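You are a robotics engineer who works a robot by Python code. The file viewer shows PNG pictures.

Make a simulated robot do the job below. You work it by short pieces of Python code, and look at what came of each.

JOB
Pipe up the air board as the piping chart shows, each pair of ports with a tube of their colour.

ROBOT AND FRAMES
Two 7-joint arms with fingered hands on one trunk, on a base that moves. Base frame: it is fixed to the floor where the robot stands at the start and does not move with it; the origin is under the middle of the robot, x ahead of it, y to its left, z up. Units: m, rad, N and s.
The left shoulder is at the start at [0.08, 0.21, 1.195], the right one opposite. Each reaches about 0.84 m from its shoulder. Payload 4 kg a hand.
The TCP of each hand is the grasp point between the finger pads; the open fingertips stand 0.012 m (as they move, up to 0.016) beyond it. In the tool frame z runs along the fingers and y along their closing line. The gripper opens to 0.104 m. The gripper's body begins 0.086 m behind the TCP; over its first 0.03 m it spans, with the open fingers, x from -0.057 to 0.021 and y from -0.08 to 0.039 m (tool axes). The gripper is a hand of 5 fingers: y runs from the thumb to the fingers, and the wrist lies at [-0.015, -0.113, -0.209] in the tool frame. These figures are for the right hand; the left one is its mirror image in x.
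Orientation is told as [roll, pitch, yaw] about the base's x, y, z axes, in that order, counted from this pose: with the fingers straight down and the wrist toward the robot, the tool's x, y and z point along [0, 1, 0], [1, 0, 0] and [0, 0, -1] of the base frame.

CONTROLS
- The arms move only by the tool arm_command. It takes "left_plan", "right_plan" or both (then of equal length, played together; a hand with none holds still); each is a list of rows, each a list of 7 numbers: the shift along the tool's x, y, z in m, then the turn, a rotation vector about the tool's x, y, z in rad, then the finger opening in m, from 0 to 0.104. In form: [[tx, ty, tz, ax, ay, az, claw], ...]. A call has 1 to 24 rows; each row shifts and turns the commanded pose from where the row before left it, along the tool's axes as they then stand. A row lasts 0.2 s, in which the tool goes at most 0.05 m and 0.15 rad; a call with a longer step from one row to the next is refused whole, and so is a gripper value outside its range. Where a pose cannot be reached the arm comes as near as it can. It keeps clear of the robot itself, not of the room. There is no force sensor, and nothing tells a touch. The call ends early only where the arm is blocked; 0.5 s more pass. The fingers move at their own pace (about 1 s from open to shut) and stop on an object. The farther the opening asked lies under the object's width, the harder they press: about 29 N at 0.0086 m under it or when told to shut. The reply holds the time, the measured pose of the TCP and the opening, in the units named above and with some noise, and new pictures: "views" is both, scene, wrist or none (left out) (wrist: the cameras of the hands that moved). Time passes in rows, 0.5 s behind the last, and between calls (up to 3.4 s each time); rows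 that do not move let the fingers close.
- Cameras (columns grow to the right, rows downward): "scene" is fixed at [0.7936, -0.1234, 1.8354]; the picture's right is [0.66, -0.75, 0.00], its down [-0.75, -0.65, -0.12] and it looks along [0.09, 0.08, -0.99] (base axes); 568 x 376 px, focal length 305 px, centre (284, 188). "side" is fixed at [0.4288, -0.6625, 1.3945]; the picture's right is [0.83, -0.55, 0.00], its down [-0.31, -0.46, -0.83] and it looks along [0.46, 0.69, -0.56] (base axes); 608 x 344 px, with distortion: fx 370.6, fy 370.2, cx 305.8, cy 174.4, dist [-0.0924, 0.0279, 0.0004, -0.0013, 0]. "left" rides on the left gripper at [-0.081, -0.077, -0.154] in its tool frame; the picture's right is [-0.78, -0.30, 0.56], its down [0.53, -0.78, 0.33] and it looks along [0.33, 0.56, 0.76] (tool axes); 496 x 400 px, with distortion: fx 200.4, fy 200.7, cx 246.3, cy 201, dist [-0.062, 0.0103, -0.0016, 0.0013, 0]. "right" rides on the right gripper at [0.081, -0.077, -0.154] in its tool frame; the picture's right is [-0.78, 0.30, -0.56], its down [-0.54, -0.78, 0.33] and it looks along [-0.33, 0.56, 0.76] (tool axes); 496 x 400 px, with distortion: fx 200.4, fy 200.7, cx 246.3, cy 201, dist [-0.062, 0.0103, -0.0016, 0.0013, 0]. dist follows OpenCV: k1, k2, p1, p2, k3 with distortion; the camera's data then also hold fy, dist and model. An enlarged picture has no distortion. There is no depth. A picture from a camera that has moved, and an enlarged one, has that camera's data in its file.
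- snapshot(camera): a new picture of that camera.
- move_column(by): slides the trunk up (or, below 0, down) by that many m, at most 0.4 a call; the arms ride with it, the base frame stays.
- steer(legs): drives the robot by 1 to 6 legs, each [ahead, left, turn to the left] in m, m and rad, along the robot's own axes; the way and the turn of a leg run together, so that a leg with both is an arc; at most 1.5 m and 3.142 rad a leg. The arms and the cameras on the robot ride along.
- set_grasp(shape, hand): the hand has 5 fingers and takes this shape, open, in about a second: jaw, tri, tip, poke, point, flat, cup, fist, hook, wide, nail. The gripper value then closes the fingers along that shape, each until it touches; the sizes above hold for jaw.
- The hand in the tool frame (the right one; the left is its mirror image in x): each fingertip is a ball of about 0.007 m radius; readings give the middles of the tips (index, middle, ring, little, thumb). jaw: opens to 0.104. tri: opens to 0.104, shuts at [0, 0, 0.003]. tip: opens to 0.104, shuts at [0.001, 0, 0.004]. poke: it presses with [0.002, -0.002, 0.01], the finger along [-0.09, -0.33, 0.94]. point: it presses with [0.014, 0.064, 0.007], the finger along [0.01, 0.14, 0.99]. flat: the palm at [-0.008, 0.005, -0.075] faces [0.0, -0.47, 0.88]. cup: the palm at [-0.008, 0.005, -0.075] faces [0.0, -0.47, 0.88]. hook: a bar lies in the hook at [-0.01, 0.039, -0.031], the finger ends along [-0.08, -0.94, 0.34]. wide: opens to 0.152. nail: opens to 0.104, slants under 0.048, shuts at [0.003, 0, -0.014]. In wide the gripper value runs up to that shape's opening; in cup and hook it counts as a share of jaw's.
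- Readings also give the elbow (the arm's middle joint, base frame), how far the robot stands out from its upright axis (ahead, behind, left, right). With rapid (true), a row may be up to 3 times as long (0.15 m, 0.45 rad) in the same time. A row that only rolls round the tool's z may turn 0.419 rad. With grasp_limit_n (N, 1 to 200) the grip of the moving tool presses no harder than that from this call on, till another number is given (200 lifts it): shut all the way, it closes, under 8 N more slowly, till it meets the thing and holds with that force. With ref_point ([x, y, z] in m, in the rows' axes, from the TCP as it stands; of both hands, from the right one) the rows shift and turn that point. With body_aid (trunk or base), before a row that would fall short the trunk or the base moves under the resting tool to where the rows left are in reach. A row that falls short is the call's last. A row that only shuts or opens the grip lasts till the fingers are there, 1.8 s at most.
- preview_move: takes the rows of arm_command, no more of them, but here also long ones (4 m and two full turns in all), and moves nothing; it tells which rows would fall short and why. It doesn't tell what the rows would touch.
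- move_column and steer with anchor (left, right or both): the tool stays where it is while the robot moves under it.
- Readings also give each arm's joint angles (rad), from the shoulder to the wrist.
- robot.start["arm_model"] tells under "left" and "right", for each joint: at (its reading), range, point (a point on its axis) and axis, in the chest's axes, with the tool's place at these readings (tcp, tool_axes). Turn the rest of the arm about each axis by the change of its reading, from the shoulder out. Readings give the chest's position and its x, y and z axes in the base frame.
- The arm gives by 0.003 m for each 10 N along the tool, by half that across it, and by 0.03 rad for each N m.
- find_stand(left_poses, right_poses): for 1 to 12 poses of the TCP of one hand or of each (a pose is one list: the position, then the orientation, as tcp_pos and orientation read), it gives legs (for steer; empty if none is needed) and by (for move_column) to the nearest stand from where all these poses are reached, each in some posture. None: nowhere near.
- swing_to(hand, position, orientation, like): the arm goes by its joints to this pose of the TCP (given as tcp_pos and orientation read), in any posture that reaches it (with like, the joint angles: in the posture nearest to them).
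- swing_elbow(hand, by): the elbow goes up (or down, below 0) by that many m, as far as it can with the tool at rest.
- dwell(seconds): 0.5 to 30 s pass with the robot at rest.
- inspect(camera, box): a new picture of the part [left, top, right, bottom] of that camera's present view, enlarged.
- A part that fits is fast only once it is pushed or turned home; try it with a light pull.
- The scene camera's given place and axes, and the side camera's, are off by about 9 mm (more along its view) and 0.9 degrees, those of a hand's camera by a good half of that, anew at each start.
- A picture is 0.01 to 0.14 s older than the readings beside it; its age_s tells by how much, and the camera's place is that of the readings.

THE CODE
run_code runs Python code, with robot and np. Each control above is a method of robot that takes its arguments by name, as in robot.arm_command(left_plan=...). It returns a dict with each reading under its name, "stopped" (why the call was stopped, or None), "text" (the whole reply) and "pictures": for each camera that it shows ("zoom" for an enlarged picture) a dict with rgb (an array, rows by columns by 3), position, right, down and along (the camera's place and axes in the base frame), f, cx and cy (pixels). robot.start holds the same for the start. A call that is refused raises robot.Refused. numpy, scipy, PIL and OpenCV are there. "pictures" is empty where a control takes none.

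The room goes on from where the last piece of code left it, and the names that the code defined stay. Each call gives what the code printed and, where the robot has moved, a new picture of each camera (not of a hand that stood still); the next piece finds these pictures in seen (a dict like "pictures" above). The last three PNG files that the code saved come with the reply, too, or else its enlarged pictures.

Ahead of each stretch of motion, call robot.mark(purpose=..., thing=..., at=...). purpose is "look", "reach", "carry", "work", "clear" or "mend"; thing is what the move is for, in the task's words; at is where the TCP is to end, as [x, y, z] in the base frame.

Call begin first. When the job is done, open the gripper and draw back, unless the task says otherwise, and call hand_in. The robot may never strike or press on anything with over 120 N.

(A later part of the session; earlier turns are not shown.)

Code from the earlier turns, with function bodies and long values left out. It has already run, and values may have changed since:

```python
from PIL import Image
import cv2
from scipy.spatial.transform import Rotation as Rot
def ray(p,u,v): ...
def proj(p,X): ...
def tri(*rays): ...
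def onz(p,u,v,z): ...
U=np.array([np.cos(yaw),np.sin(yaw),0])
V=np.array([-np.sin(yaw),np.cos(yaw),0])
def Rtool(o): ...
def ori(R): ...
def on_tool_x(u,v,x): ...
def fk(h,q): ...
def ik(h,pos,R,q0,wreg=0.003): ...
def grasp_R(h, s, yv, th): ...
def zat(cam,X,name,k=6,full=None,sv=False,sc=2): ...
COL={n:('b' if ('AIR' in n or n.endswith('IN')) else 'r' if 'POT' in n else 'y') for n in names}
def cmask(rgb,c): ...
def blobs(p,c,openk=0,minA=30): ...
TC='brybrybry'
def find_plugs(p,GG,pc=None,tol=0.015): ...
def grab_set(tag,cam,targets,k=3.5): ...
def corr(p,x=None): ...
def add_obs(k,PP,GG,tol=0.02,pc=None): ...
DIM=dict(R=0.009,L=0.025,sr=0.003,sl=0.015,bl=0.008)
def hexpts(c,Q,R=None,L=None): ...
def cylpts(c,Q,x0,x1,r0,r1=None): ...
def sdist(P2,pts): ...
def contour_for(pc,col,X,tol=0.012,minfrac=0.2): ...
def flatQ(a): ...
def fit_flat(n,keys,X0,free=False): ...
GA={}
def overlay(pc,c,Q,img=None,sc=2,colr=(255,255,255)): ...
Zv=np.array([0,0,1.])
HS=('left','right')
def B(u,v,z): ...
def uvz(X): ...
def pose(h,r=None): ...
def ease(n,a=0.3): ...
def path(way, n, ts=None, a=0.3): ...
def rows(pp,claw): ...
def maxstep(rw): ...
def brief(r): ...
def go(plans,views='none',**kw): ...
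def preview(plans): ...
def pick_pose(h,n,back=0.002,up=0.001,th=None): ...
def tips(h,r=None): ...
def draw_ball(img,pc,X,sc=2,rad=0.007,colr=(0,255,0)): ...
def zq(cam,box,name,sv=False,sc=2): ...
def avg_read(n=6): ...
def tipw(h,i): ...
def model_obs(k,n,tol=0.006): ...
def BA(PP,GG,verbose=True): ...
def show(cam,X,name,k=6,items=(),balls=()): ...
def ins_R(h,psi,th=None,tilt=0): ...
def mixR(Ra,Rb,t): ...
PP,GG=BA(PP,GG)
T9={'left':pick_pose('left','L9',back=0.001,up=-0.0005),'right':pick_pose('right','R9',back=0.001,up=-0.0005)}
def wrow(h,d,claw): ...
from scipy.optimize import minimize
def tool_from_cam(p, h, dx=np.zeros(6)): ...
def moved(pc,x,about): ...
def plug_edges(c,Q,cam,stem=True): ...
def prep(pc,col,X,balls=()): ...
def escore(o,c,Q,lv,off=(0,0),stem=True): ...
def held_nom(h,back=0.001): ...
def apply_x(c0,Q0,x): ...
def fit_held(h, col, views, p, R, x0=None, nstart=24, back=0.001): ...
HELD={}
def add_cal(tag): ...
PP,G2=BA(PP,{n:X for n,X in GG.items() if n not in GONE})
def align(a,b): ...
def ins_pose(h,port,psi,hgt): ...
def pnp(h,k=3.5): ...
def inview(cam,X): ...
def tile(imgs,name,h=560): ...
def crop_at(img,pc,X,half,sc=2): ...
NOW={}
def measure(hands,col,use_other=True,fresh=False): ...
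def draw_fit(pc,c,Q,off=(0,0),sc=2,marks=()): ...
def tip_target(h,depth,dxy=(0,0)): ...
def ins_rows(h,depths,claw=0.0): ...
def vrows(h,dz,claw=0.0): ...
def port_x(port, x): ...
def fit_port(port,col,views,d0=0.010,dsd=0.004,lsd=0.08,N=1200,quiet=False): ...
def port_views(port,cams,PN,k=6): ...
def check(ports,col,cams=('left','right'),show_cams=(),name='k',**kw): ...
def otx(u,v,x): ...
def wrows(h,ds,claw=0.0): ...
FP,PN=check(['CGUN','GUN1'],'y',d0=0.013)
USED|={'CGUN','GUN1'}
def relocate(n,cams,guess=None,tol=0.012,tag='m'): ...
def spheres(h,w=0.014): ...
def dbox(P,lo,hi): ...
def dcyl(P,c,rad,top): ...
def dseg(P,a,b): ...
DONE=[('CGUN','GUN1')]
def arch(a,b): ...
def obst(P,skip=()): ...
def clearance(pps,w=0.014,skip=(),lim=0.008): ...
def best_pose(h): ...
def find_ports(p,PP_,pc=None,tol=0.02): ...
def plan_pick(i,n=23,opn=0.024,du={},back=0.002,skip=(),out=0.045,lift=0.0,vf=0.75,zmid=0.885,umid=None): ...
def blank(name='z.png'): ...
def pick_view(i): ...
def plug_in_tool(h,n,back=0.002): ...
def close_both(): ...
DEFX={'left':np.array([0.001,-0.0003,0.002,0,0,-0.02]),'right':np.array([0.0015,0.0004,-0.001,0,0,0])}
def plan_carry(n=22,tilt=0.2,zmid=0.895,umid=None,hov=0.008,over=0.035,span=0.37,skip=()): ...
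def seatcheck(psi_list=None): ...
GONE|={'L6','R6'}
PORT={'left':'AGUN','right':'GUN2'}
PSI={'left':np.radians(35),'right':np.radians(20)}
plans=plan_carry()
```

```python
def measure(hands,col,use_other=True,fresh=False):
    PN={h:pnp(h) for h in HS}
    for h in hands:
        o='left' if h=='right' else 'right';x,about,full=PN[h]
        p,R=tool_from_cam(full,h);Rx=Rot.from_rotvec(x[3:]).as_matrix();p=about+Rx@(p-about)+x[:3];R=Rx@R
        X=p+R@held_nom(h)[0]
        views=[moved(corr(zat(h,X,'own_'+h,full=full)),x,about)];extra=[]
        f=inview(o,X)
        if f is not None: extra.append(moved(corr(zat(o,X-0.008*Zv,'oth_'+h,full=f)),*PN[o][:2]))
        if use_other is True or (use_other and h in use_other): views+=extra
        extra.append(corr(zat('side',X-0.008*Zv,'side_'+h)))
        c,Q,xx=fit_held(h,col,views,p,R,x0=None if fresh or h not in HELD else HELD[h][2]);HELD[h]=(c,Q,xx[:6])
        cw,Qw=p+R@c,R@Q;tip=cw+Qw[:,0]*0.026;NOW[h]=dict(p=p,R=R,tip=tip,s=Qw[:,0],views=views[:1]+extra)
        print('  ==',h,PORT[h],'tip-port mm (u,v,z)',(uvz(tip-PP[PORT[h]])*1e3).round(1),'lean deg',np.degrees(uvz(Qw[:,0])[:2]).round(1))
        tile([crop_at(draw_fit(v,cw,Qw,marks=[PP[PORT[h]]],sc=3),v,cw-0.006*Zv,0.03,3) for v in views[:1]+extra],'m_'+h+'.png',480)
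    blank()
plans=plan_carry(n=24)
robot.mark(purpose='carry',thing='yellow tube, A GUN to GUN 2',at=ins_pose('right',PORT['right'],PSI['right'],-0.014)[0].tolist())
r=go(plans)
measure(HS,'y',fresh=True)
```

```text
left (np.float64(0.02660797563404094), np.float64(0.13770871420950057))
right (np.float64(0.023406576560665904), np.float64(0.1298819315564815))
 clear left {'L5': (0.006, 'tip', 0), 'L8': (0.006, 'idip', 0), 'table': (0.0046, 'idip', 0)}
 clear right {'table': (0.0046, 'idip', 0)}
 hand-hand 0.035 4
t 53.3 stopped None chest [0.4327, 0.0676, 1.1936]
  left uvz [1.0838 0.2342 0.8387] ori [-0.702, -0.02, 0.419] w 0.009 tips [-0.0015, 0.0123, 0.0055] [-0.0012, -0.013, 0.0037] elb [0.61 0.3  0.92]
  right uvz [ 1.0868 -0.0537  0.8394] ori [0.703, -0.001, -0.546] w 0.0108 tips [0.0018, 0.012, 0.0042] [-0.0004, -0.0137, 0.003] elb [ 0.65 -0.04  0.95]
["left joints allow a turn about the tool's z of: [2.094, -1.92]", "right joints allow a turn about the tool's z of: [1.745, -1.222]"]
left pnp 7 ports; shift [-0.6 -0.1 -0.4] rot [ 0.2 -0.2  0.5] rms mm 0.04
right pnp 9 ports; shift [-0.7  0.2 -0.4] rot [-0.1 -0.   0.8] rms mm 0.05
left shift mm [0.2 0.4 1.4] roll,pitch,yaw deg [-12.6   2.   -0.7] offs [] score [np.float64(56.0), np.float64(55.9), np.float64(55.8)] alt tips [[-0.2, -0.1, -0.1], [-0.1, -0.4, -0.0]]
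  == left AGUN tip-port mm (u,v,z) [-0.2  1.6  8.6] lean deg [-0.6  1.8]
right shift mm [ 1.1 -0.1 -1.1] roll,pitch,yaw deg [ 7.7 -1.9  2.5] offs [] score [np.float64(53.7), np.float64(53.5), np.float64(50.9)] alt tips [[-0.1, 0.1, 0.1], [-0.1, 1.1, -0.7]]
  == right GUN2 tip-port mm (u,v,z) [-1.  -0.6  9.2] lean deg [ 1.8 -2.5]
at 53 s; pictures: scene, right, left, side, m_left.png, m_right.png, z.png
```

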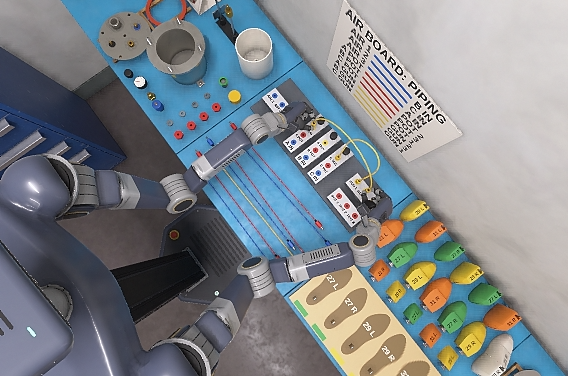

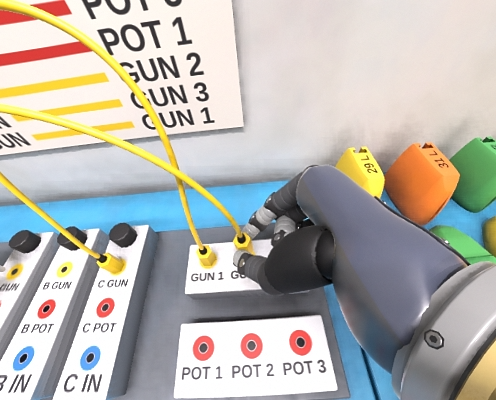

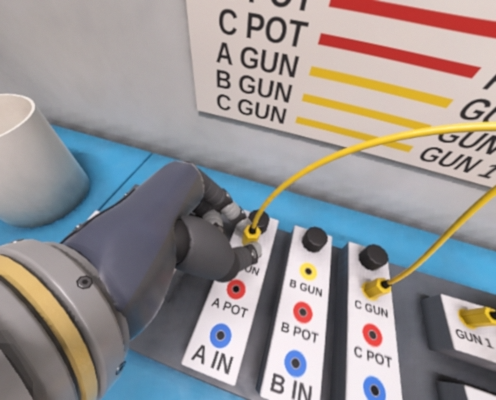

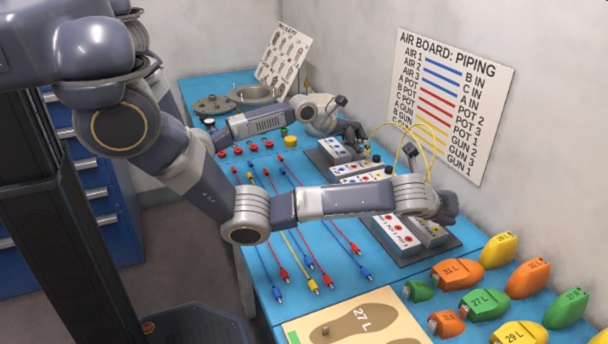

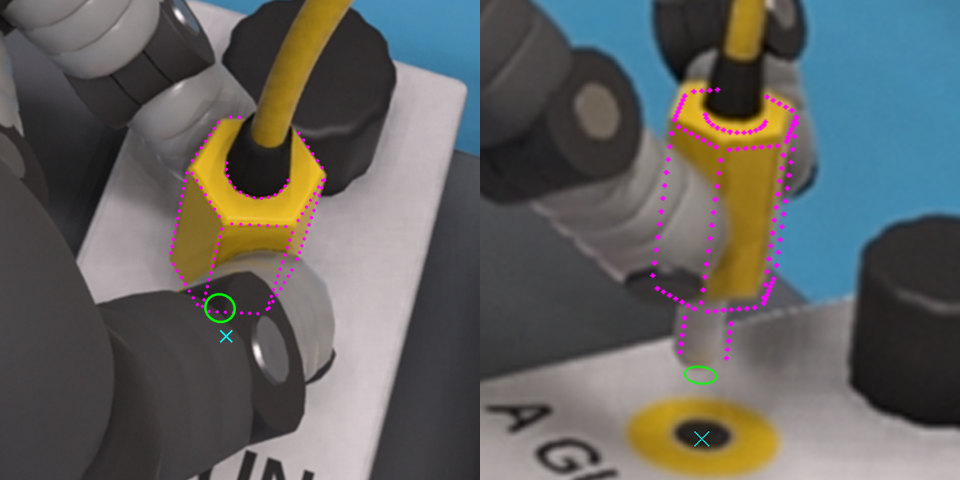

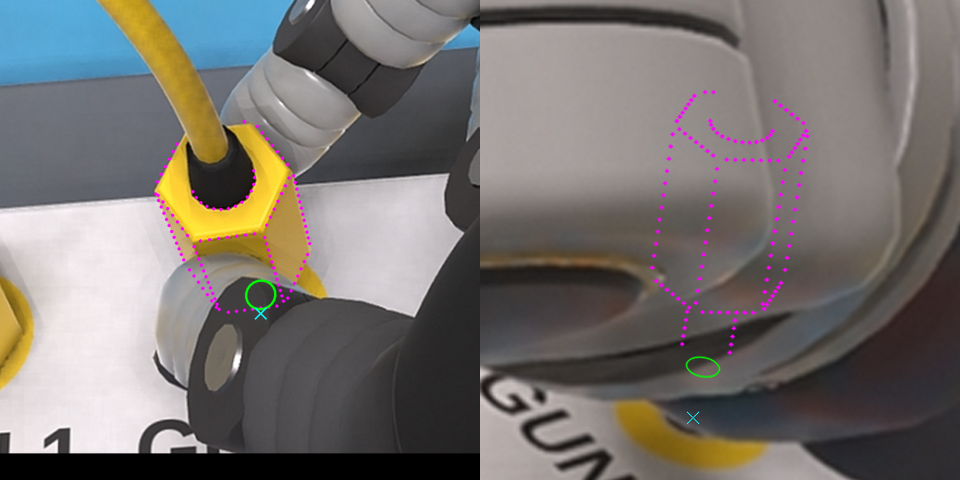

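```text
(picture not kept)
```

```python
PN={h:pnp(h) for h in HS}
data=[]
for port in['CGUN','GUN1']:
    vs=port_views(port,('left','right'),PN);c,Q,x=fit_port(port,'y',vs,d0=0.014,dsd=0.0005,lsd=0.02,N=300)
    data.append((port,x,[prep(v,'y',c) for v in vs]))
for Rr in(0.0078,0.0079,0.008,0.0081):
    row=[]
    for L in(0.023,0.0235,0.024,0.0245):
        DIM.update(R=Rr,L=L);tot=0
        for port,x,O in data:
            sc=np.r_[[0.001]*3,0.15,0.05,0.05]
            f=lambda y:-sum(escore(o,*port_x(port,y*sc),1,stem=False) for o in O)
            y=x[:6]/sc;tot+=-minimize(f,y,method='Nelder-Mead',options=dict(initial_simplex=np.vstack([y,y+0.2*np.eye(6)]),maxfev=250)).fun
        row.append(round(tot,1))
    print(Rr,row)
DIM.update(R=0.0081,L=0.024);blank()
```

```text
left pnp 7 ports; shift [-0.6 -0.1 -0.4] rot [ 0.2 -0.2  0.5] rms mm 0.04
right pnp 9 ports; shift [-0.7  0.2 -0.4] rot [-0.  -0.   0.8] rms mm 0.05
  ## CGUN off mm [-0.1  0.3] depth 14.4 lean [ 0.8 -0.6] roll 10 offs [-0.   0.1 -0.  -0. ] score [140, 140] alt depth 14.6
  ## GUN1 off mm [ 0.2 -0.2] depth 14.9 lean [0.4 1.1] roll -27 offs [ 0.1 -0.1] score [72, 72] alt depth 14.9
0.0078 [np.float64(200.9), np.float64(199.3), np.float64(198.9), np.float64(201.5)]
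0.0079 [np.float64(207.9), np.float64(205.3), np.float64(205.2), np.float64(208.2)]
0.008 [np.float64(208.3), np.float64(210.1), np.float64(210.6), np.float64(212.7)]
0.0081 [np.float64(209.5), np.float64(209.5), np.float64(211.8), np.float64(209.7)]
at 53 s; pictures: z.png
```

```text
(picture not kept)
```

```python
DIM.update(R=0.00803,L=0.024)
def fit_held(h,col,views,p,R,x0=None,back=0.001):
    c0,Q0=held_nom(h,back);O=[prep(v,col,p+R@c0) for v in views];n=len(O)
    sd=np.r_[0.0015,0.001,0.002,10,0.1,0.03 if n==1 else 0.05,[0.0006]*(2*n-2)];sc=np.r_[[0.001]*3,0.15,0.05,0.05,[0.001]*(2*n-2)];mu=np.zeros(len(sd));mu[0]=0.001;mu[5]=-0.012
    def cost(y,lv):
        x=y*sc;c,Q=apply_x(c0,Q0,x);c=p+R@c;Q=R@Q
        return -sum(escore(o,c,Q,lv,x[4+2*i:6+2*i] if i else(0,0),stem=i>0) for i,o in enumerate(O))+0.7*np.sum(((x-mu)/sd)**2)
    rg=np.random.default_rng(0);base=mu/sc
    if x0 is not None: base[:6]=x0/sc[:6]
    C=[]
    for i in range(900):
        y=base+rg.normal(size=len(sc))*np.r_[1.2,0.8,1.5,0,1.2,0.5,[0.3]*(2*n-2)]*(1 if x0 is None or i%2 else 0.5)
        y[3]=rg.uniform(-3.5,3.5) if x0 is None or i%2 else base[3]+rg.normal()*0.7;C.append((cost(y,0),y))
    C.sort(key=lambda t:t[0])
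    def nm(y,lv,st,it): return minimize(cost,y,args=(lv,),method='Nelder-Mead',options=dict(initial_simplex=np.vstack([y,y+st*np.eye(len(y))]),maxfev=it,xatol=0.02,fatol=0.02,adaptive=True))
    S=sorted([nm(y,0,0.7,250) for _,y in C[:6]],key=lambda s:s.fun)
    S=sorted([nm(nm(s.x,1,0.4,350).x,1,0.25,350) for s in S[:3]],key=lambda s:s.fun)
    x=S[0].x*sc;c,Q=apply_x(c0,Q0,x)
    print(h,'shift mm',(x[:3]*1e3).round(1),'roll,pitch,yaw deg',np.degrees(x[3:6]).round(1),'offs',(x[6:]*1e3).round(1),'score',[round(float(-s.fun),1) for s in S])
    return c,Q,x
def measure(hands,col,use_other=True,fresh=False,side=()):
    PN={h:pnp(h) for h in HS}
    for h in hands:
        o='left' if h=='right' else 'right';x,about,full=PN[h]
        p,R=tool_from_cam(full,h);Rx=Rot.from_rotvec(x[3:]).as_matrix();p=about+Rx@(p-about)+x[:3];R=Rx@R
        X=p+R@held_nom(h)[0]
        views=[moved(corr(zat(h,X,'own_'+h,full=full)),x,about)];extra=[]
        f=inview(o,X)
        if f is not None: extra.append(moved(corr(zat(o,X-0.008*Zv,'oth_'+h,full=f)),*PN[o][:2]))
        if use_other is True or (use_other and h in use_other): views+=extra
        extra.append(corr(zat('side',X-0.008*Zv,'side_'+h)))
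        if h in side: views.append(extra[-1])
        c,Q,xx=fit_held(h,col,views,p,R,x0=None if fresh or h not in HELD else HELD[h][2]);HELD[h]=(c,Q,xx[:6])
        cw,Qw=p+R@c,R@Q;tip=cw+Qw[:,0]*0.026;NOW[h]=dict(p=p,R=R,tip=tip,s=Qw[:,0],views=views[:1]+extra)
        print('  ==',h,PORT[h],'tip-port mm (u,v,z)',(uvz(tip-PP[PORT[h]])*1e3).round(1),'lean deg',np.degrees(uvz(Qw[:,0])[:2]).round(1))
        tile([crop_at(draw_fit(v,cw,Qw,marks=[PP[PORT[h]]],sc=3),v,cw-0.006*Zv,0.03,3) for v in views[:1]+extra],'m_'+h+'.png',420)
    blank()
measure(HS,'y',side=('left',))
def enter(hands=HS,depth=0.007):
    plans={h:ins_rows(h,[-0.005,-0.002,0.001,0.004,depth]) for h in hands};return go(plans,grasp_limit_n=8)
robot.mark(purpose='work',thing='yellow tube, A GUN and GUN 2',at=tip_target('right',0.014)[0].tolist())
r=enter()
measure(HS,'y',side=('left',))
```

```text
left pnp 7 ports; shift [-0.6 -0.1 -0.4] rot [ 0.2 -0.2  0.5] rms mm 0.04
right pnp 9 ports; shift [-0.7  0.2 -0.4] rot [-0.  -0.   0.8] rms mm 0.05
left shift mm [-0.6 -0.1  1.1] roll,pitch,yaw deg [-13.2   2.1  -1.2] offs [-0.2 -0.4] score [111.8, 111.7, 110.8]
  == left AGUN tip-port mm (u,v,z) [-1.   1.4  9.4] lean deg [-1.2  1.7]
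right shift mm [ 1.8 -0.2 -1.1] roll,pitch,yaw deg [ 7.6 -2.4  0.8] offs [] score [55.8, 55.7, 55.7]
  == right GUN2 tip-port mm (u,v,z) [-1.9 -0.5  8.5] lean deg [ 0.  -2.4]
t 54.8 stopped None chest [0.4309, 0.0684, 1.194]
  left uvz [1.086  0.2359 0.8236] ori [-0.731, -0.022, 0.421] w 0.0098 tips [-0.0015, 0.0123, 0.0055] [-0.0012, -0.0135, 0.0014] elb [0.6  0.3  0.92]
  right uvz [ 1.0881 -0.0554  0.8264] ori [0.735, 0.012, -0.546] w 0.0084 tips [0.001, 0.012, 0.0052] [0.0012, -0.0135, 0.0027] elb [ 0.65 -0.04  0.95]
["left joints allow a turn about the tool's z of: [1.92, -1.92]", "right joints allow a turn about the tool's z of: [1.571, -1.047]"]
left pnp 6 ports; shift [-0.9  0.5  0.2] rot [0.  0.  0.3] rms mm 0.04
right pnp 8 ports; shift [-0.7 -0.3  0. ] rot [0.2 0.2 0.3] rms mm 0.04
left shift mm [-1.4  0.2  1. ] roll,pitch,yaw deg [-14.9  -1.2  -0.7] offs [-0.2 -0.5] score [111.2, 111.2, 111.2]
  == left AGUN tip-port mm (u,v,z) [ 1.   0.1 -5.3] lean deg [ 2.2 -2.3]
right shift mm [ 1.   0.1 -2.2] roll,pitch,yaw deg [11.2 -3.1 -0.5] offs [] score [55.5, 55.5, 55.5]
  == right GUN2 tip-port mm (u,v,z) [ 0.7  0.  -4.7] lean deg [-1.5 -0.4]
at 55 s; pictures: scene, right, left, side, m_left.png, m_right.png, z.png
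```

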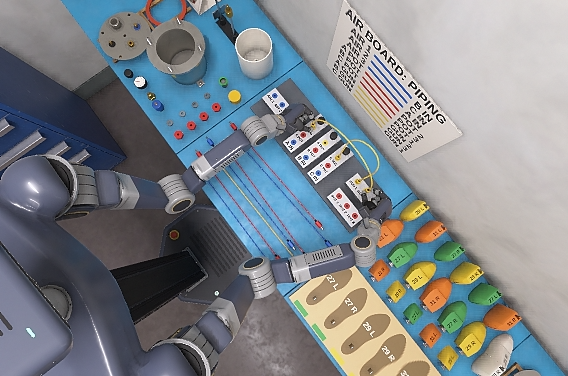

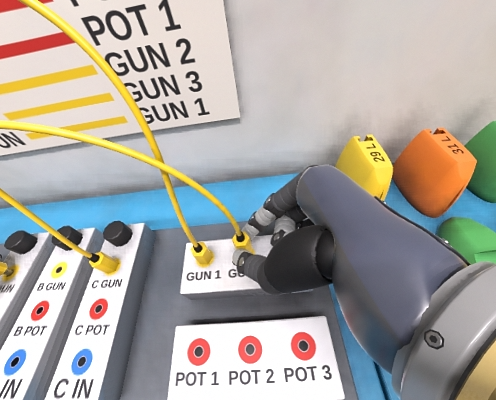

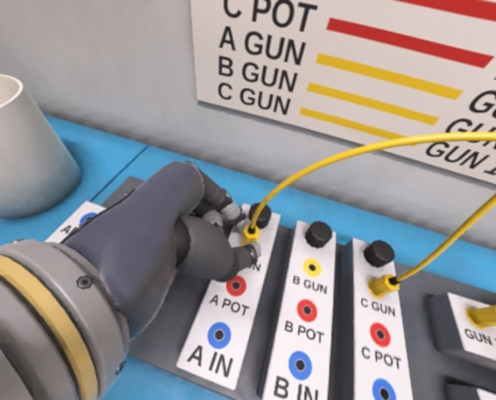

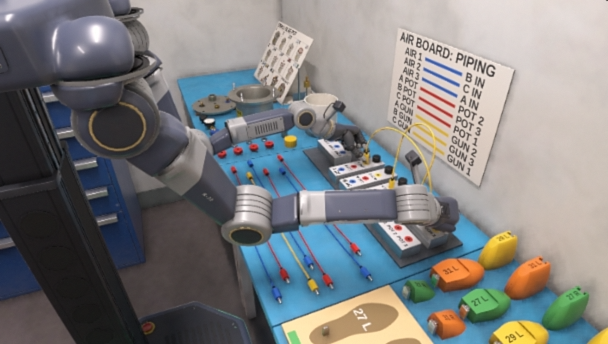

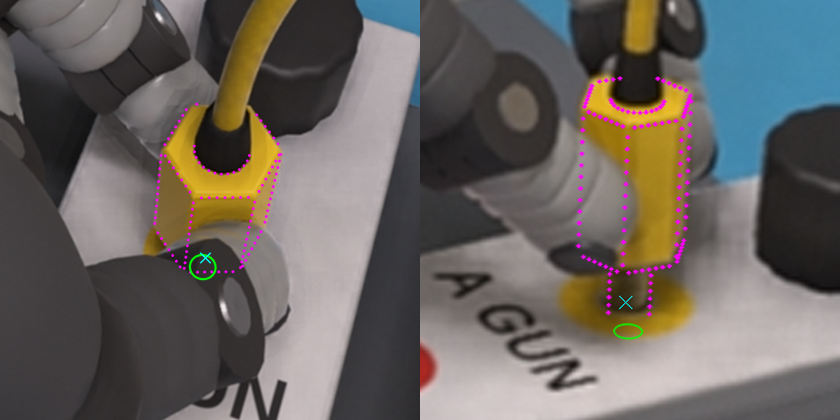

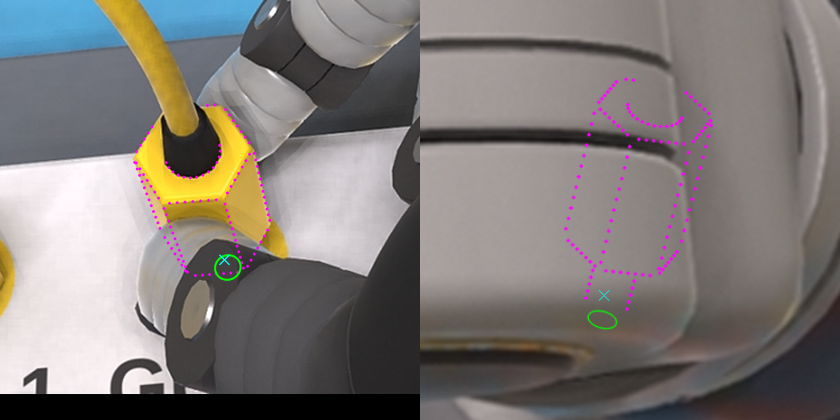

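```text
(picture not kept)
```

```python
def press(hands=HS,total=0.019,cu=-0.0026,n=25):
    plans={}
    for h in hands:
        s=uvz(NOW[h]['s']);a=np.r_[s[:2]*0.026,0];k=total/0.019
        plans[h]=wrows(h,[a*0.5,a*0.5+[0,0,-0.002*k],(0,0,-0.004*k),(cu*0.2,0,-0.004*k),(cu*0.4,0,-0.005*k),(cu*0.4,0,-0.004*k),(0,0,0)],0.0)
    return go(plans,grasp_limit_n=n)
def depth_check(col,side=(),d0=0.013,hands=HS):
    PN={h:pnp(h) for h in HS};ims=[]
    for h in hands:
        o='left' if h=='right' else 'right'
        vs=port_views(PORT[h],[h,o]+(['side'] if h in side else []),PN);c,Q,x=fit_port(PORT[h],col,vs,d0=d0,dsd=0.002,lsd=0.04,N=700);FP[PORT[h]]=(c,Q,x)
        tile([crop_at(draw_fit(v,c,Q,marks=[PP[PORT[h]]],sc=3),v,c,0.028,3) for v in vs],f'd_{h}.png',420)
    blank()
r=press()
depth_check('y',side=('left',))
```

```text
t 56.6 stopped None chest [0.4304, 0.0698, 1.1953]
  left uvz [1.0848 0.2364 0.8124] ori [-0.743, -0.03, 0.422] w 0.006 tips [-0.0006, 0.011, 0.0054] [-0.0019, -0.0117, 0.0019] elb [0.6  0.3  0.92]
  right uvz [ 1.0876 -0.0553  0.8137] ori [0.744, 0.002, -0.545] w 0.0083 tips [0.0019, 0.0105, 0.003] [0.0014, -0.0105, 0.0018] elb [ 0.66 -0.04  0.95]
["left joints allow a turn about the tool's z of: [0.349, -1.745]", "right joints allow a turn about the tool's z of: [1.571, -1.047]"]
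left pnp 6 ports; shift [-1.2 -0.6 -0.3] rot [-0.1  0.1  1.8] rms mm 0.06
right pnp 7 ports; shift [-1.1 -0.7 -0.5] rot [-0.3  0.2  1.5] rms mm 0.05
  ## AGUN off mm [0.5 0.2] depth 13.8 lean [ 0.5 -1. ] roll 5 offs [-0.  -0.1  0.2 -0. ] score [104, 103] alt depth 13.9
  ## GUN2 off mm [ 0.4 -0.5] depth 15.1 lean [ 0.9 -0.9] roll -10 offs [ 0.2 -0.2] score [50, 50] alt depth 14.1
at 57 s; pictures: scene, right, left, side, d_left.png, d_right.png, z.png
```

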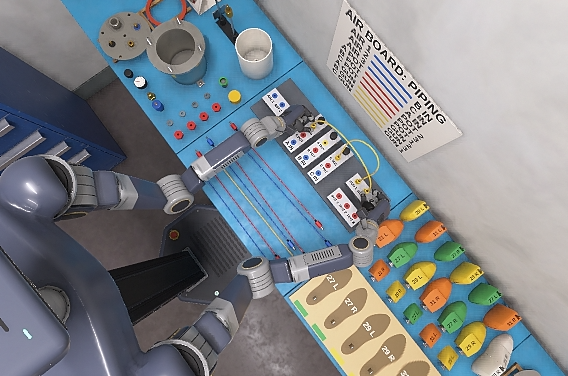

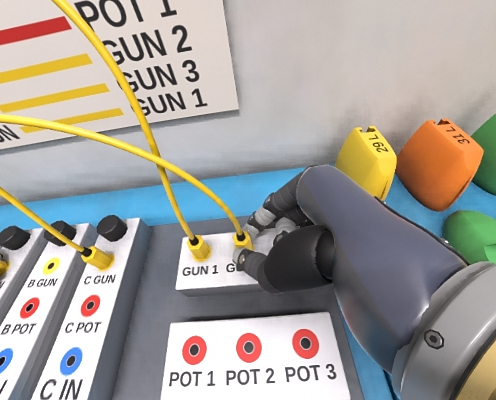

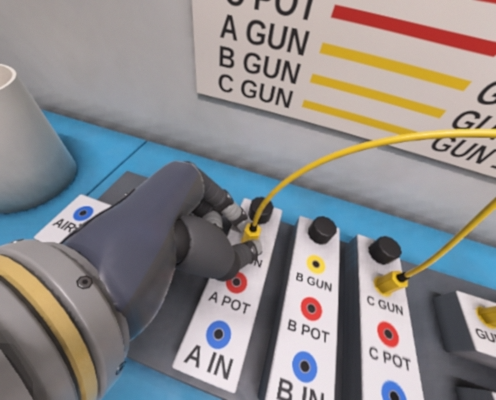

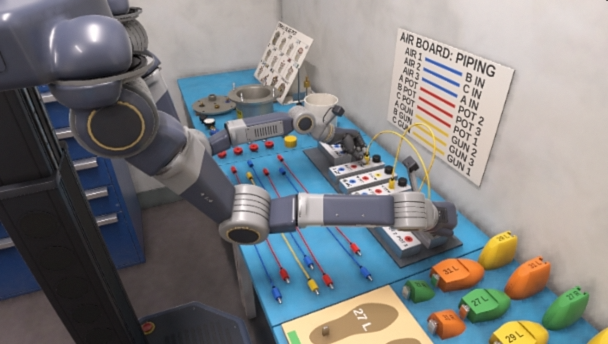

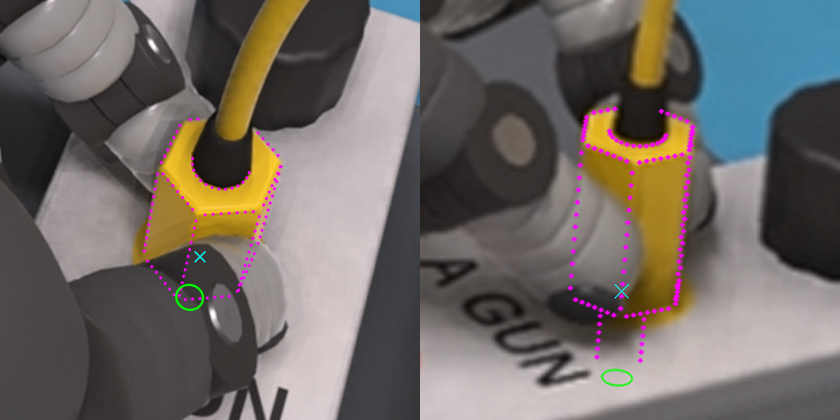

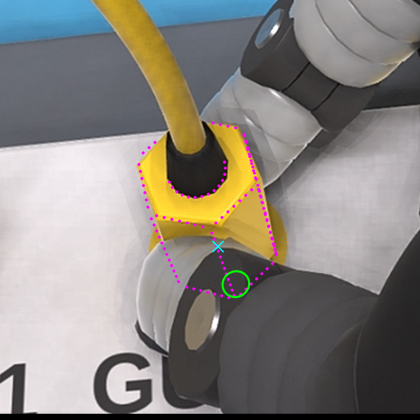

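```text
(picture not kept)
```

```python
def pull_open(hands=HS,up=0.012,opn=0.021):
    return go({h:wrows(h,[(0.0008,0,up/3),(0.0008,0,up/3),(0.0004,0,up/3),(0,0,0),(0,0,0)],[0,0,0,0,opn]) for h in hands})
r=pull_open()
depth_check('y',side=('left',))
USED|=set(PORT.values());DONE.append((PORT['left'],PORT['right']))
for n in['L3','R3']: relocate(n,['scene','side'])
plans=plan_pick(3,n=24,skip=('AGUN','GUN2'),opn=0.022,du={'left':-0.001});preview(plans);blank()
```

```text
t 58.9 stopped None chest [0.4338, 0.0688, 1.1952]
  left uvz [1.0858 0.2344 0.815 ] ori [-0.733, -0.021, 0.418] w 0.0218 tips [-0.0004, 0.0176, 0.0041] [0.0003, -0.0175, 0.0038] elb [0.6  0.3  0.92]
  right uvz [ 1.0872 -0.0547  0.8169] ori [0.735, 0.014, -0.544] w 0.023 tips [0.0006, 0.0172, 0.0043] [-0.0003, -0.0192, 0.0016] elb [ 0.66 -0.04  0.95]
["left joints allow a turn about the tool's z of: [0.524, -1.745]", "right joints allow a turn about the tool's z of: [1.571, -1.047]"]
left pnp 6 ports; shift [-0.6 -0.9  0.4] rot [ 0.8 -0.1 -1. ] rms mm 0.05
right pnp 7 ports; shift [-0.9  0.2 -0.2] rot [-0.1  0.3  0.4] rms mm 0.05
  ## AGUN off mm [0.6 0. ] depth 13.9 lean [0.4 0.2] roll 7 offs [-0.  -0.1  0.2  0. ] score [120, 120] alt depth 13.8
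  ## GUN2 off mm [0.4 0. ] depth 13.4 lean [2.1 0.7] roll -18 offs [-0.1 -0.1] score [68, 67] alt depth 13.1
L3 not seen
R3 ['side'] moved [0.2 0.3 0. ] turn -0.1 inl 0.86
left pnp 6 ports; shift [-0.6 -0.9  0.4] rot [ 0.7 -0.1 -1. ] rms mm 0.05
left (np.float64(0.027725732760011), np.float64(0.14501544037481362))
right pnp 7 ports; shift [-0.9  0.2 -0.2] rot [-0.1  0.3  0.3] rms mm 0.05
right (np.float64(0.027128029379045137), np.float64(0.1414728635562161))
 clear left {'blkA': (0.0036, 'tt', 0), 'knob0.23': (0.0042, 'it', 0), 'table': (0.0046, 'idip', 24)}
 clear right {'blkGUN': (0.0063, 'it', 0), 'R5': (-0.0028, 'idip', 24), 'table': (0.0046, 'idip', 24)}
 hand-hand 0.043 20
every row is in reach
left fingertips at the last pose, as now bent (base frame): [[0.825, 0.197, 0.764], [0.797, 0.165, 0.806], [0.796, 0.171, 0.822], [0.795, 0.175, 0.834], [0.79, 0.202, 0.764]]
right fingertips at the last pose, as now bent (base frame): [[0.747, -0.25, 0.764], [0.733, -0.212, 0.806], [0.73, -0.215, 0.824], [0.728, -0.218, 0.837], [0.712, -0.242, 0.766]]
at 59 s; pictures: scene, right, left, side, d_left.png, d_right.png, z.png
```

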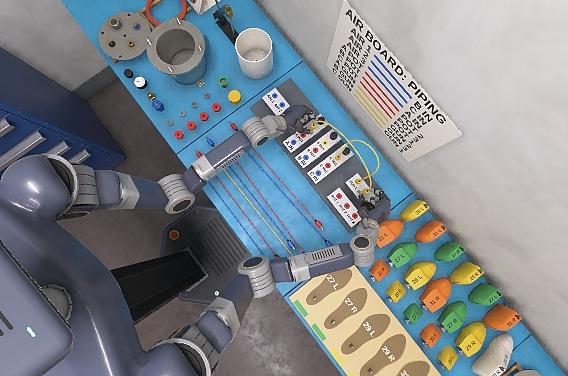

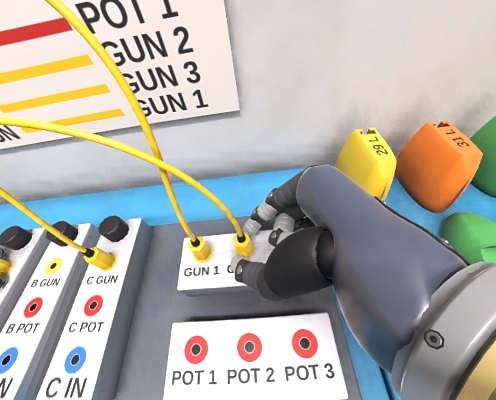

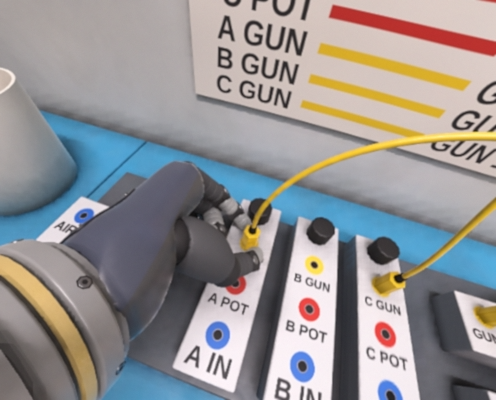

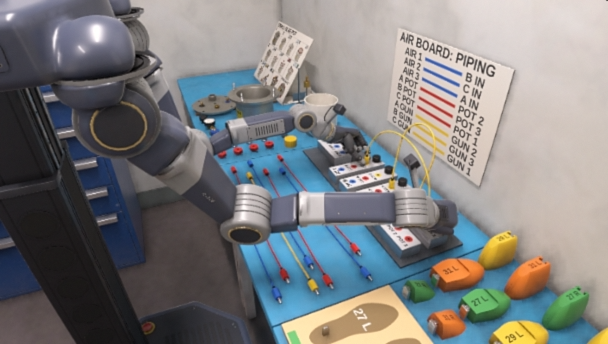

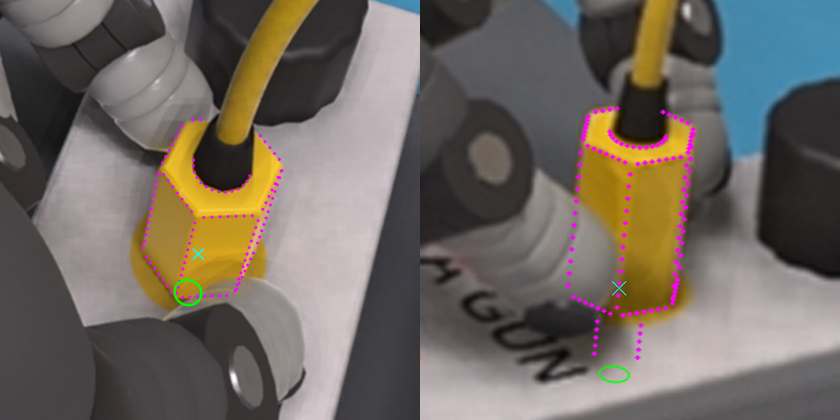

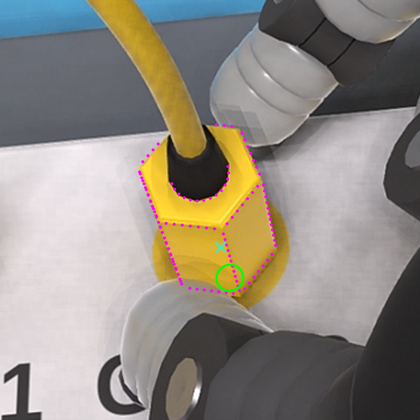

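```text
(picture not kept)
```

```python
plans=plan_pick(3,n=24,skip=('AGUN','GUN2'),opn=0.0205,du={'left':-0.0012,'right':-0.002},back=0.003)
robot.mark(purpose='reach',thing='third yellow tube',at=T9['right'][0].tolist())
r=go(plans,grasp_limit_n=8)
pick_view(3)
for h in HS: plug_in_tool(h,h[0].upper()+'3')
show('side',GG['R3'],'b',6);blank()
```

```text
left pnp 6 ports; shift [-0.6 -0.9  0.4] rot [ 0.7 -0.1 -1. ] rms mm 0.05
left (np.float64(0.02769932896591128), np.float64(0.14501544037481362))
right pnp 7 ports; shift [-0.9  0.2 -0.2] rot [-0.1  0.3  0.3] rms mm 0.05
right (np.float64(0.02728857767484047), np.float64(0.1414728635562161))
 clear left {'blkA': (0.0036, 'tt', 0), 'knob0.23': (0.0045, 'it', 0), 'table': (0.0046, 'idip', 24)}
 clear right {'blkGUN': (0.0063, 'it', 0), 'R5': (-0.0002, 'idip', 24), 'table': (0.0046, 'idip', 24)}
 hand-hand 0.041 20
t 64.2 stopped None chest [0.4293, 0.0692, 1.1954]
  left uvz [0.7519 0.3464 0.7694] ori [0.876, -0.002, -0.177] w 0.0201 tips [0.0005, 0.0165, 0.0043] [0.0008, -0.0188, 0.0027] elb [0.44 0.41 0.9 ]
  right uvz [ 0.7628 -0.0977  0.7704] ori [-0.867, -0.006, -0.175] w 0.0224 tips [-0.0003, 0.0177, 0.004] [-0.0008, -0.0176, 0.0032] elb [ 0.4  -0.12  0.92]
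["left joints allow a turn about the tool's z of: [1.745, -0.873]", "right joints allow a turn about the tool's z of: [1.222, -1.92]"]
left tips-plug [[13.8, -2.8, -0.5], [-21.5, -4.4, 0.7]]
right tips-plug [[16.9, 2.7, 0.6], [-18.4, 2.3, 1.3]]
left L3 plug - pinch mm (u,v,z) [-0.1  3.8 -0.5] cam-based tcp [0.7527 0.3465 0.7694] img shift [-2.4 -0.9]
right R3 plug - pinch mm (u,v,z) [ 3.1 -3.5  0. ] cam-based tcp [ 0.7608 -0.0972  0.7689] img shift [-0.2 -0.9]
at 64 s; pictures: scene, right, left, side, a.png, b.png, z.png
```

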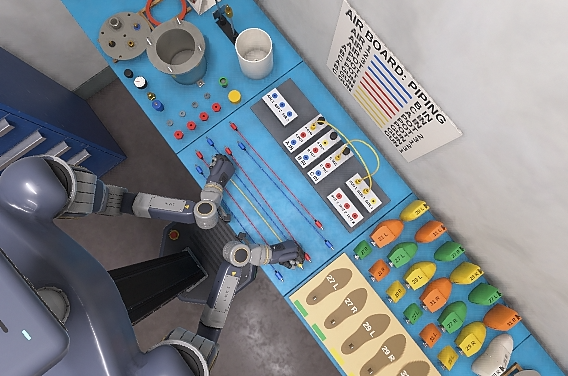

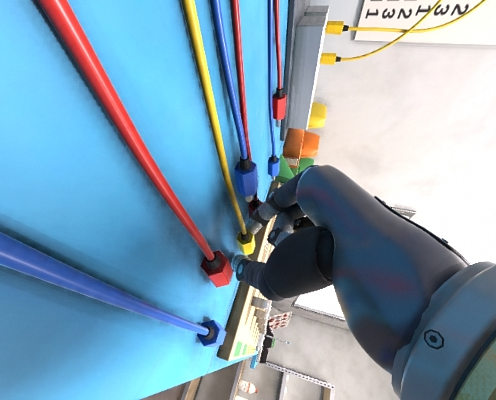

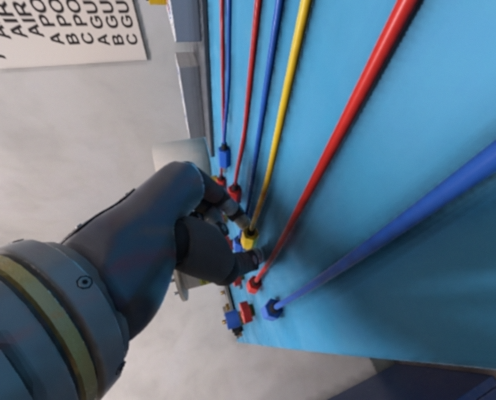

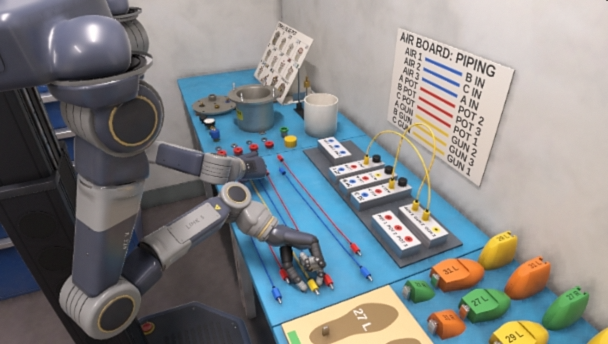

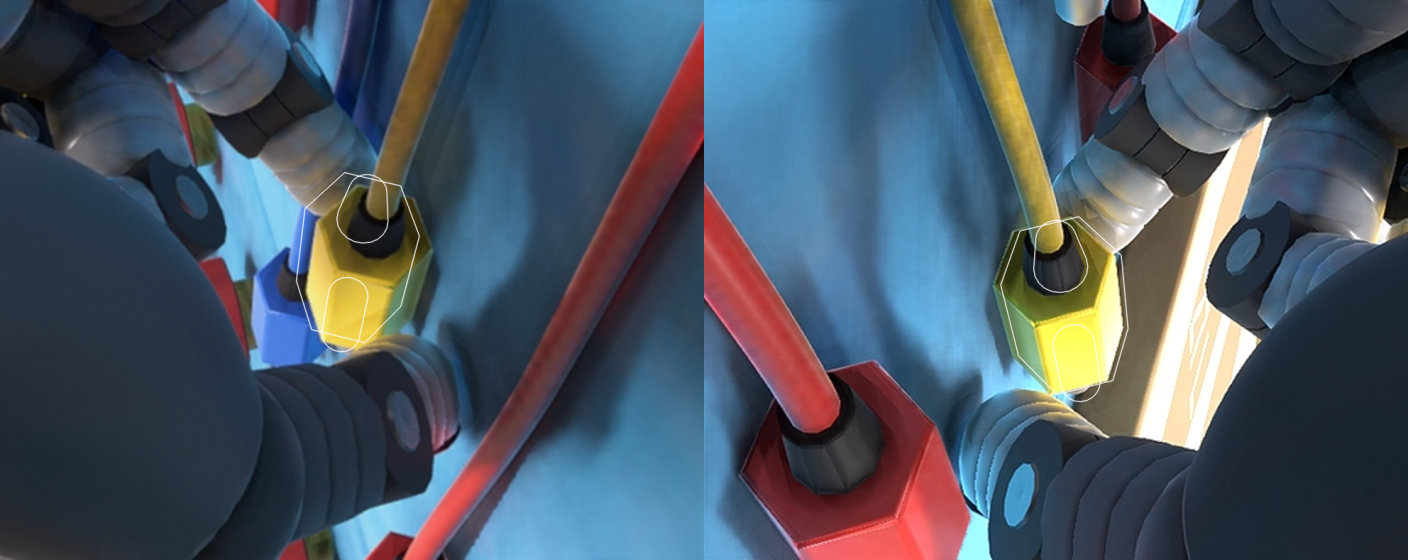

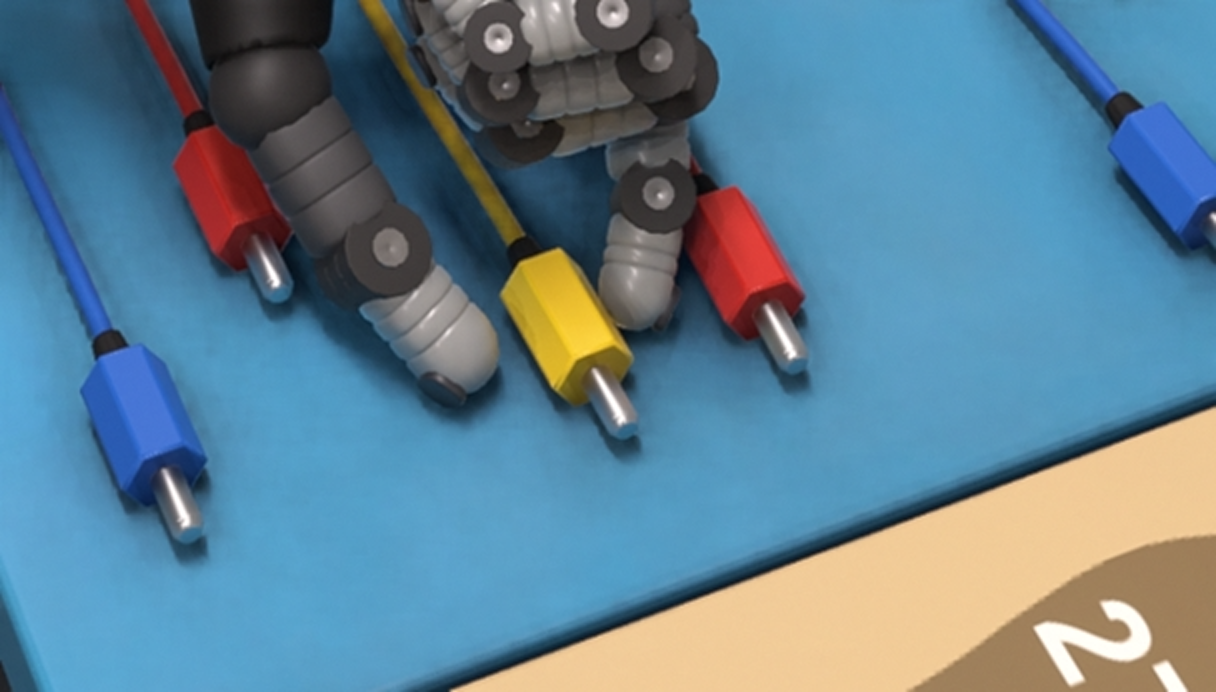

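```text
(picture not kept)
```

```python
def close_both(du={}):
    plans={h:wrows(h,[(du.get(h,0),0,0),(0,0,0)],0.0) for h in HS}
    for h in HS: T9[h]=(T9[h][0]+du.get(h,0)*U,T9[h][1])
    r=go(plans,grasp_limit_n=8)
    for h in HS: t=np.array(r[h+'_fingertips']);print(h,'tip gap',round(np.linalg.norm(t[0]-t[4]),4))
    return r
r=close_both({'right':0.002});GONE|={'L3','R3'}
DEFX={'left':np.array([0.001,0,0.0013,0,0,-0.015]),'right':np.array([0.002,0,-0.001,0,0,0])}
PORT={'left':'BGUN','right':'GUN3'}
for ps_ in(45,55,65):
    PSI={'left':np.radians(ps_),'right':np.radians(20)};print('psi',ps_)
    plans=plan_carry(n=24,umid=0.93);seatcheck()
blank()
```

```text
t 65.1 stopped None chest [0.4303, 0.0688, 1.195]
  left uvz [0.7536 0.3463 0.7703] ori [0.875, -0.006, -0.179] w 0.0124 tips [-0.0006, 0.0141, 0.0037] [-0.0003, -0.0127, 0.0025] elb [0.44 0.41 0.9 ]
  right uvz [ 0.7649 -0.0979  0.7707] ori [-0.866, -0.01, -0.176] w 0.0124 tips [-0.0006, 0.0141, 0.003] [0.0004, -0.0152, 0.0029] elb [ 0.4  -0.11  0.91]
["left joints allow a turn about the tool's z of: [1.745, -0.873]", "right joints allow a turn about the tool's z of: [1.222, -1.92]"]
left tip gap 0.0268
right tip gap 0.0293
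psi 45
left (np.float64(0.0350885549905525), np.float64(0.14368141870235418))
right (np.float64(0.03141250354808197), np.float64(0.12981279350671582))
 clear left {'table': (0.0046, 'idip', 0), 'archAGUN': (-0.007, 'ipip', 19)}
 clear right {'R5': (0.0003, 'idip', 0), 'table': (0.0046, 'idip', 0)}
 hand-hand 0.034 6
 clear left {'archAGUN': (0.0038, 'mpp', 0), 'knob0.16': (0.0086, 'it', 2), 'blkA': (0.0113, 'lpip', 2), 'blkB': (0.0028, 'tt', 2), 'AGUN': (0.0095, 'mpip', 2)}
 clear right {'lasts': (-0.0056, 'lpp', 2), 'blkGUN': (0.0041, 'tt', 2)}
 hand-hand 0.192 0
psi 55
left (np.float64(0.03509980928673036), np.float64(0.15038978082301846))
right (np.float64(0.031413847459856224), np.float64(0.12981279350671582))
 clear left {'table': (0.0046, 'idip', 0), 'archAGUN': (-0.0047, 'ipip', 19)}
 clear right {'R5': (0.0003, 'idip', 0), 'table': (0.0046, 'idip', 0)}
 hand-hand 0.033 6
 clear left {'archAGUN': (0.0089, 'ipp', 0), 'blkA': (0.0113, 'lpip', 2), 'blkB': (0.0028, 'tt', 2), 'knob0.16': (0.0118, 'it', 2), 'AGUN': (0.0118, 'mpip', 2)}
 clear right {'lasts': (-0.0056, 'lpp', 2), 'blkGUN': (0.0041, 'tt', 2)}
 hand-hand 0.176 0
psi 65
left (np.float64(0.035111260053849506), np.float64(0.15767312376704137))
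right (np.float64(0.03141550882387413), np.float64(0.12981279350671582))
 clear left {'table': (0.0046, 'idip', 0), 'archAGUN': (0.0008, 'ipip', 19)}
 clear right {'R5': (0.0003, 'idip', 0), 'table': (0.0046, 'idip', 0)}
 hand-hand 0.031 6
 clear left {'blkB': (0.0028, 'tt', 2)}
 clear right {'lasts': (-0.0056, 'lpp', 2), 'blkGUN': (0.0041, 'tt', 2)}
 hand-hand 0.163 0
at 65 s; pictures: scene, right, left, side, z.png
```

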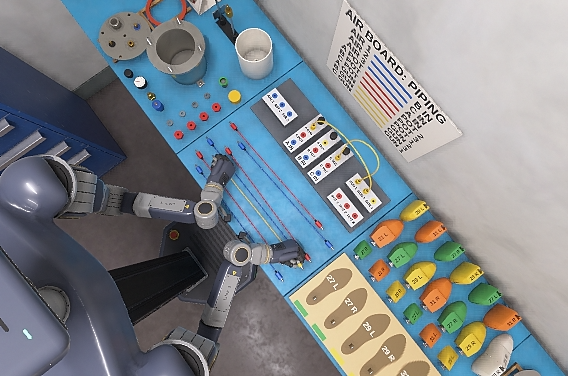

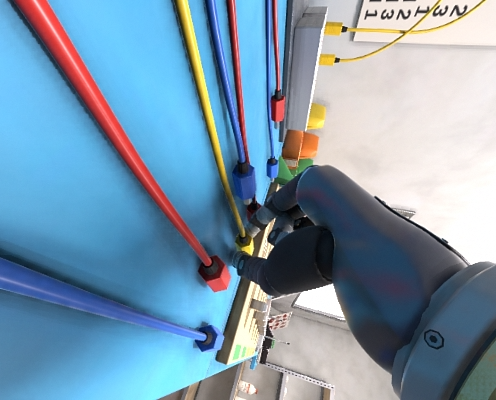

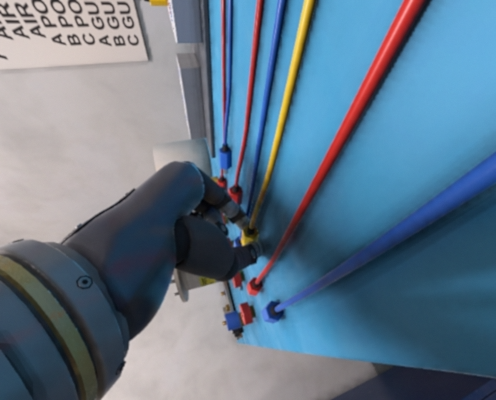

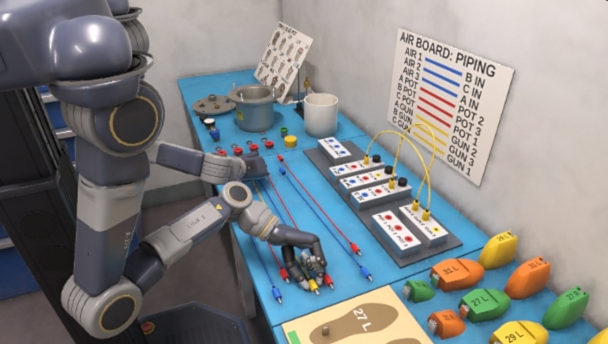

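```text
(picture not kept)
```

```python
a=zq('scene',[345,195,440,258],'last_s',True,2);b=zq('side',[420,225,530,305],'last_d',True,2);blank()
```

```text
at 65 s; pictures: last_s.png, last_d.png, z.png
```

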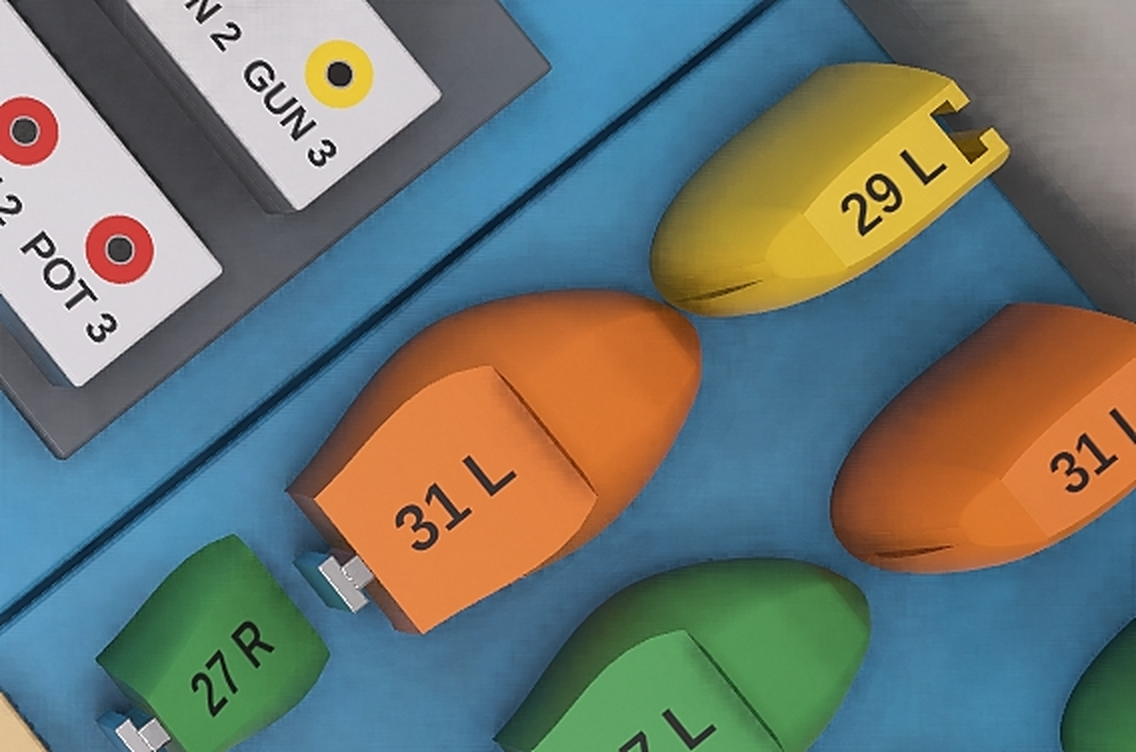

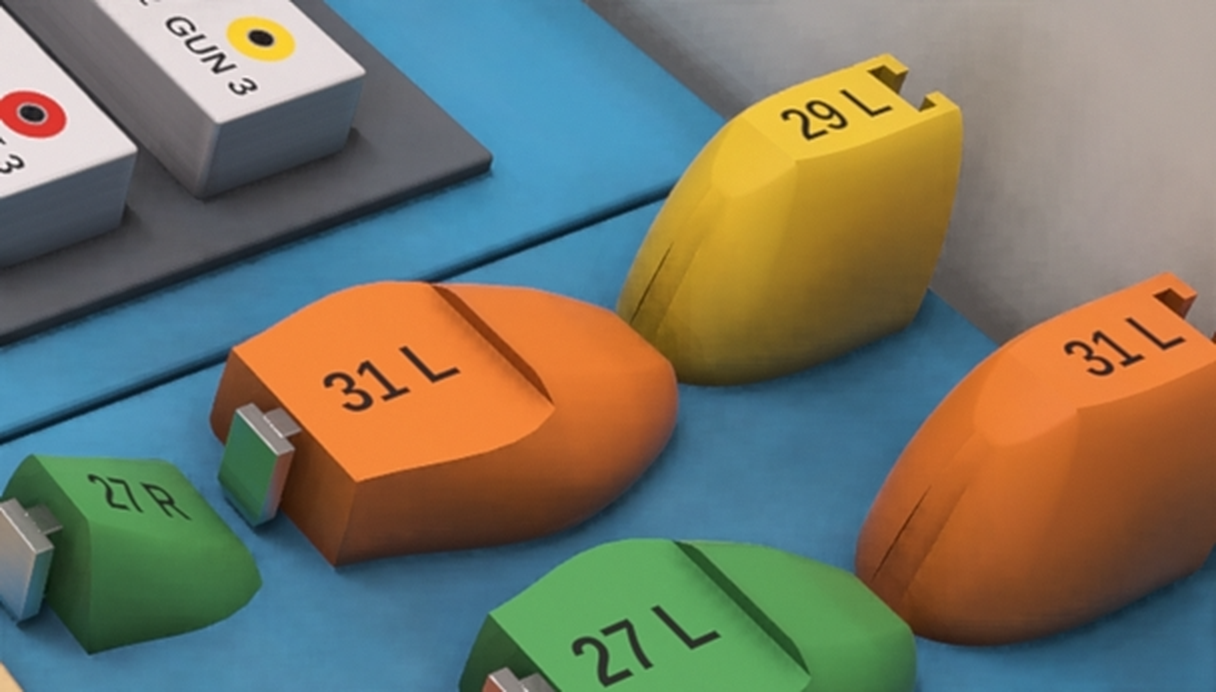

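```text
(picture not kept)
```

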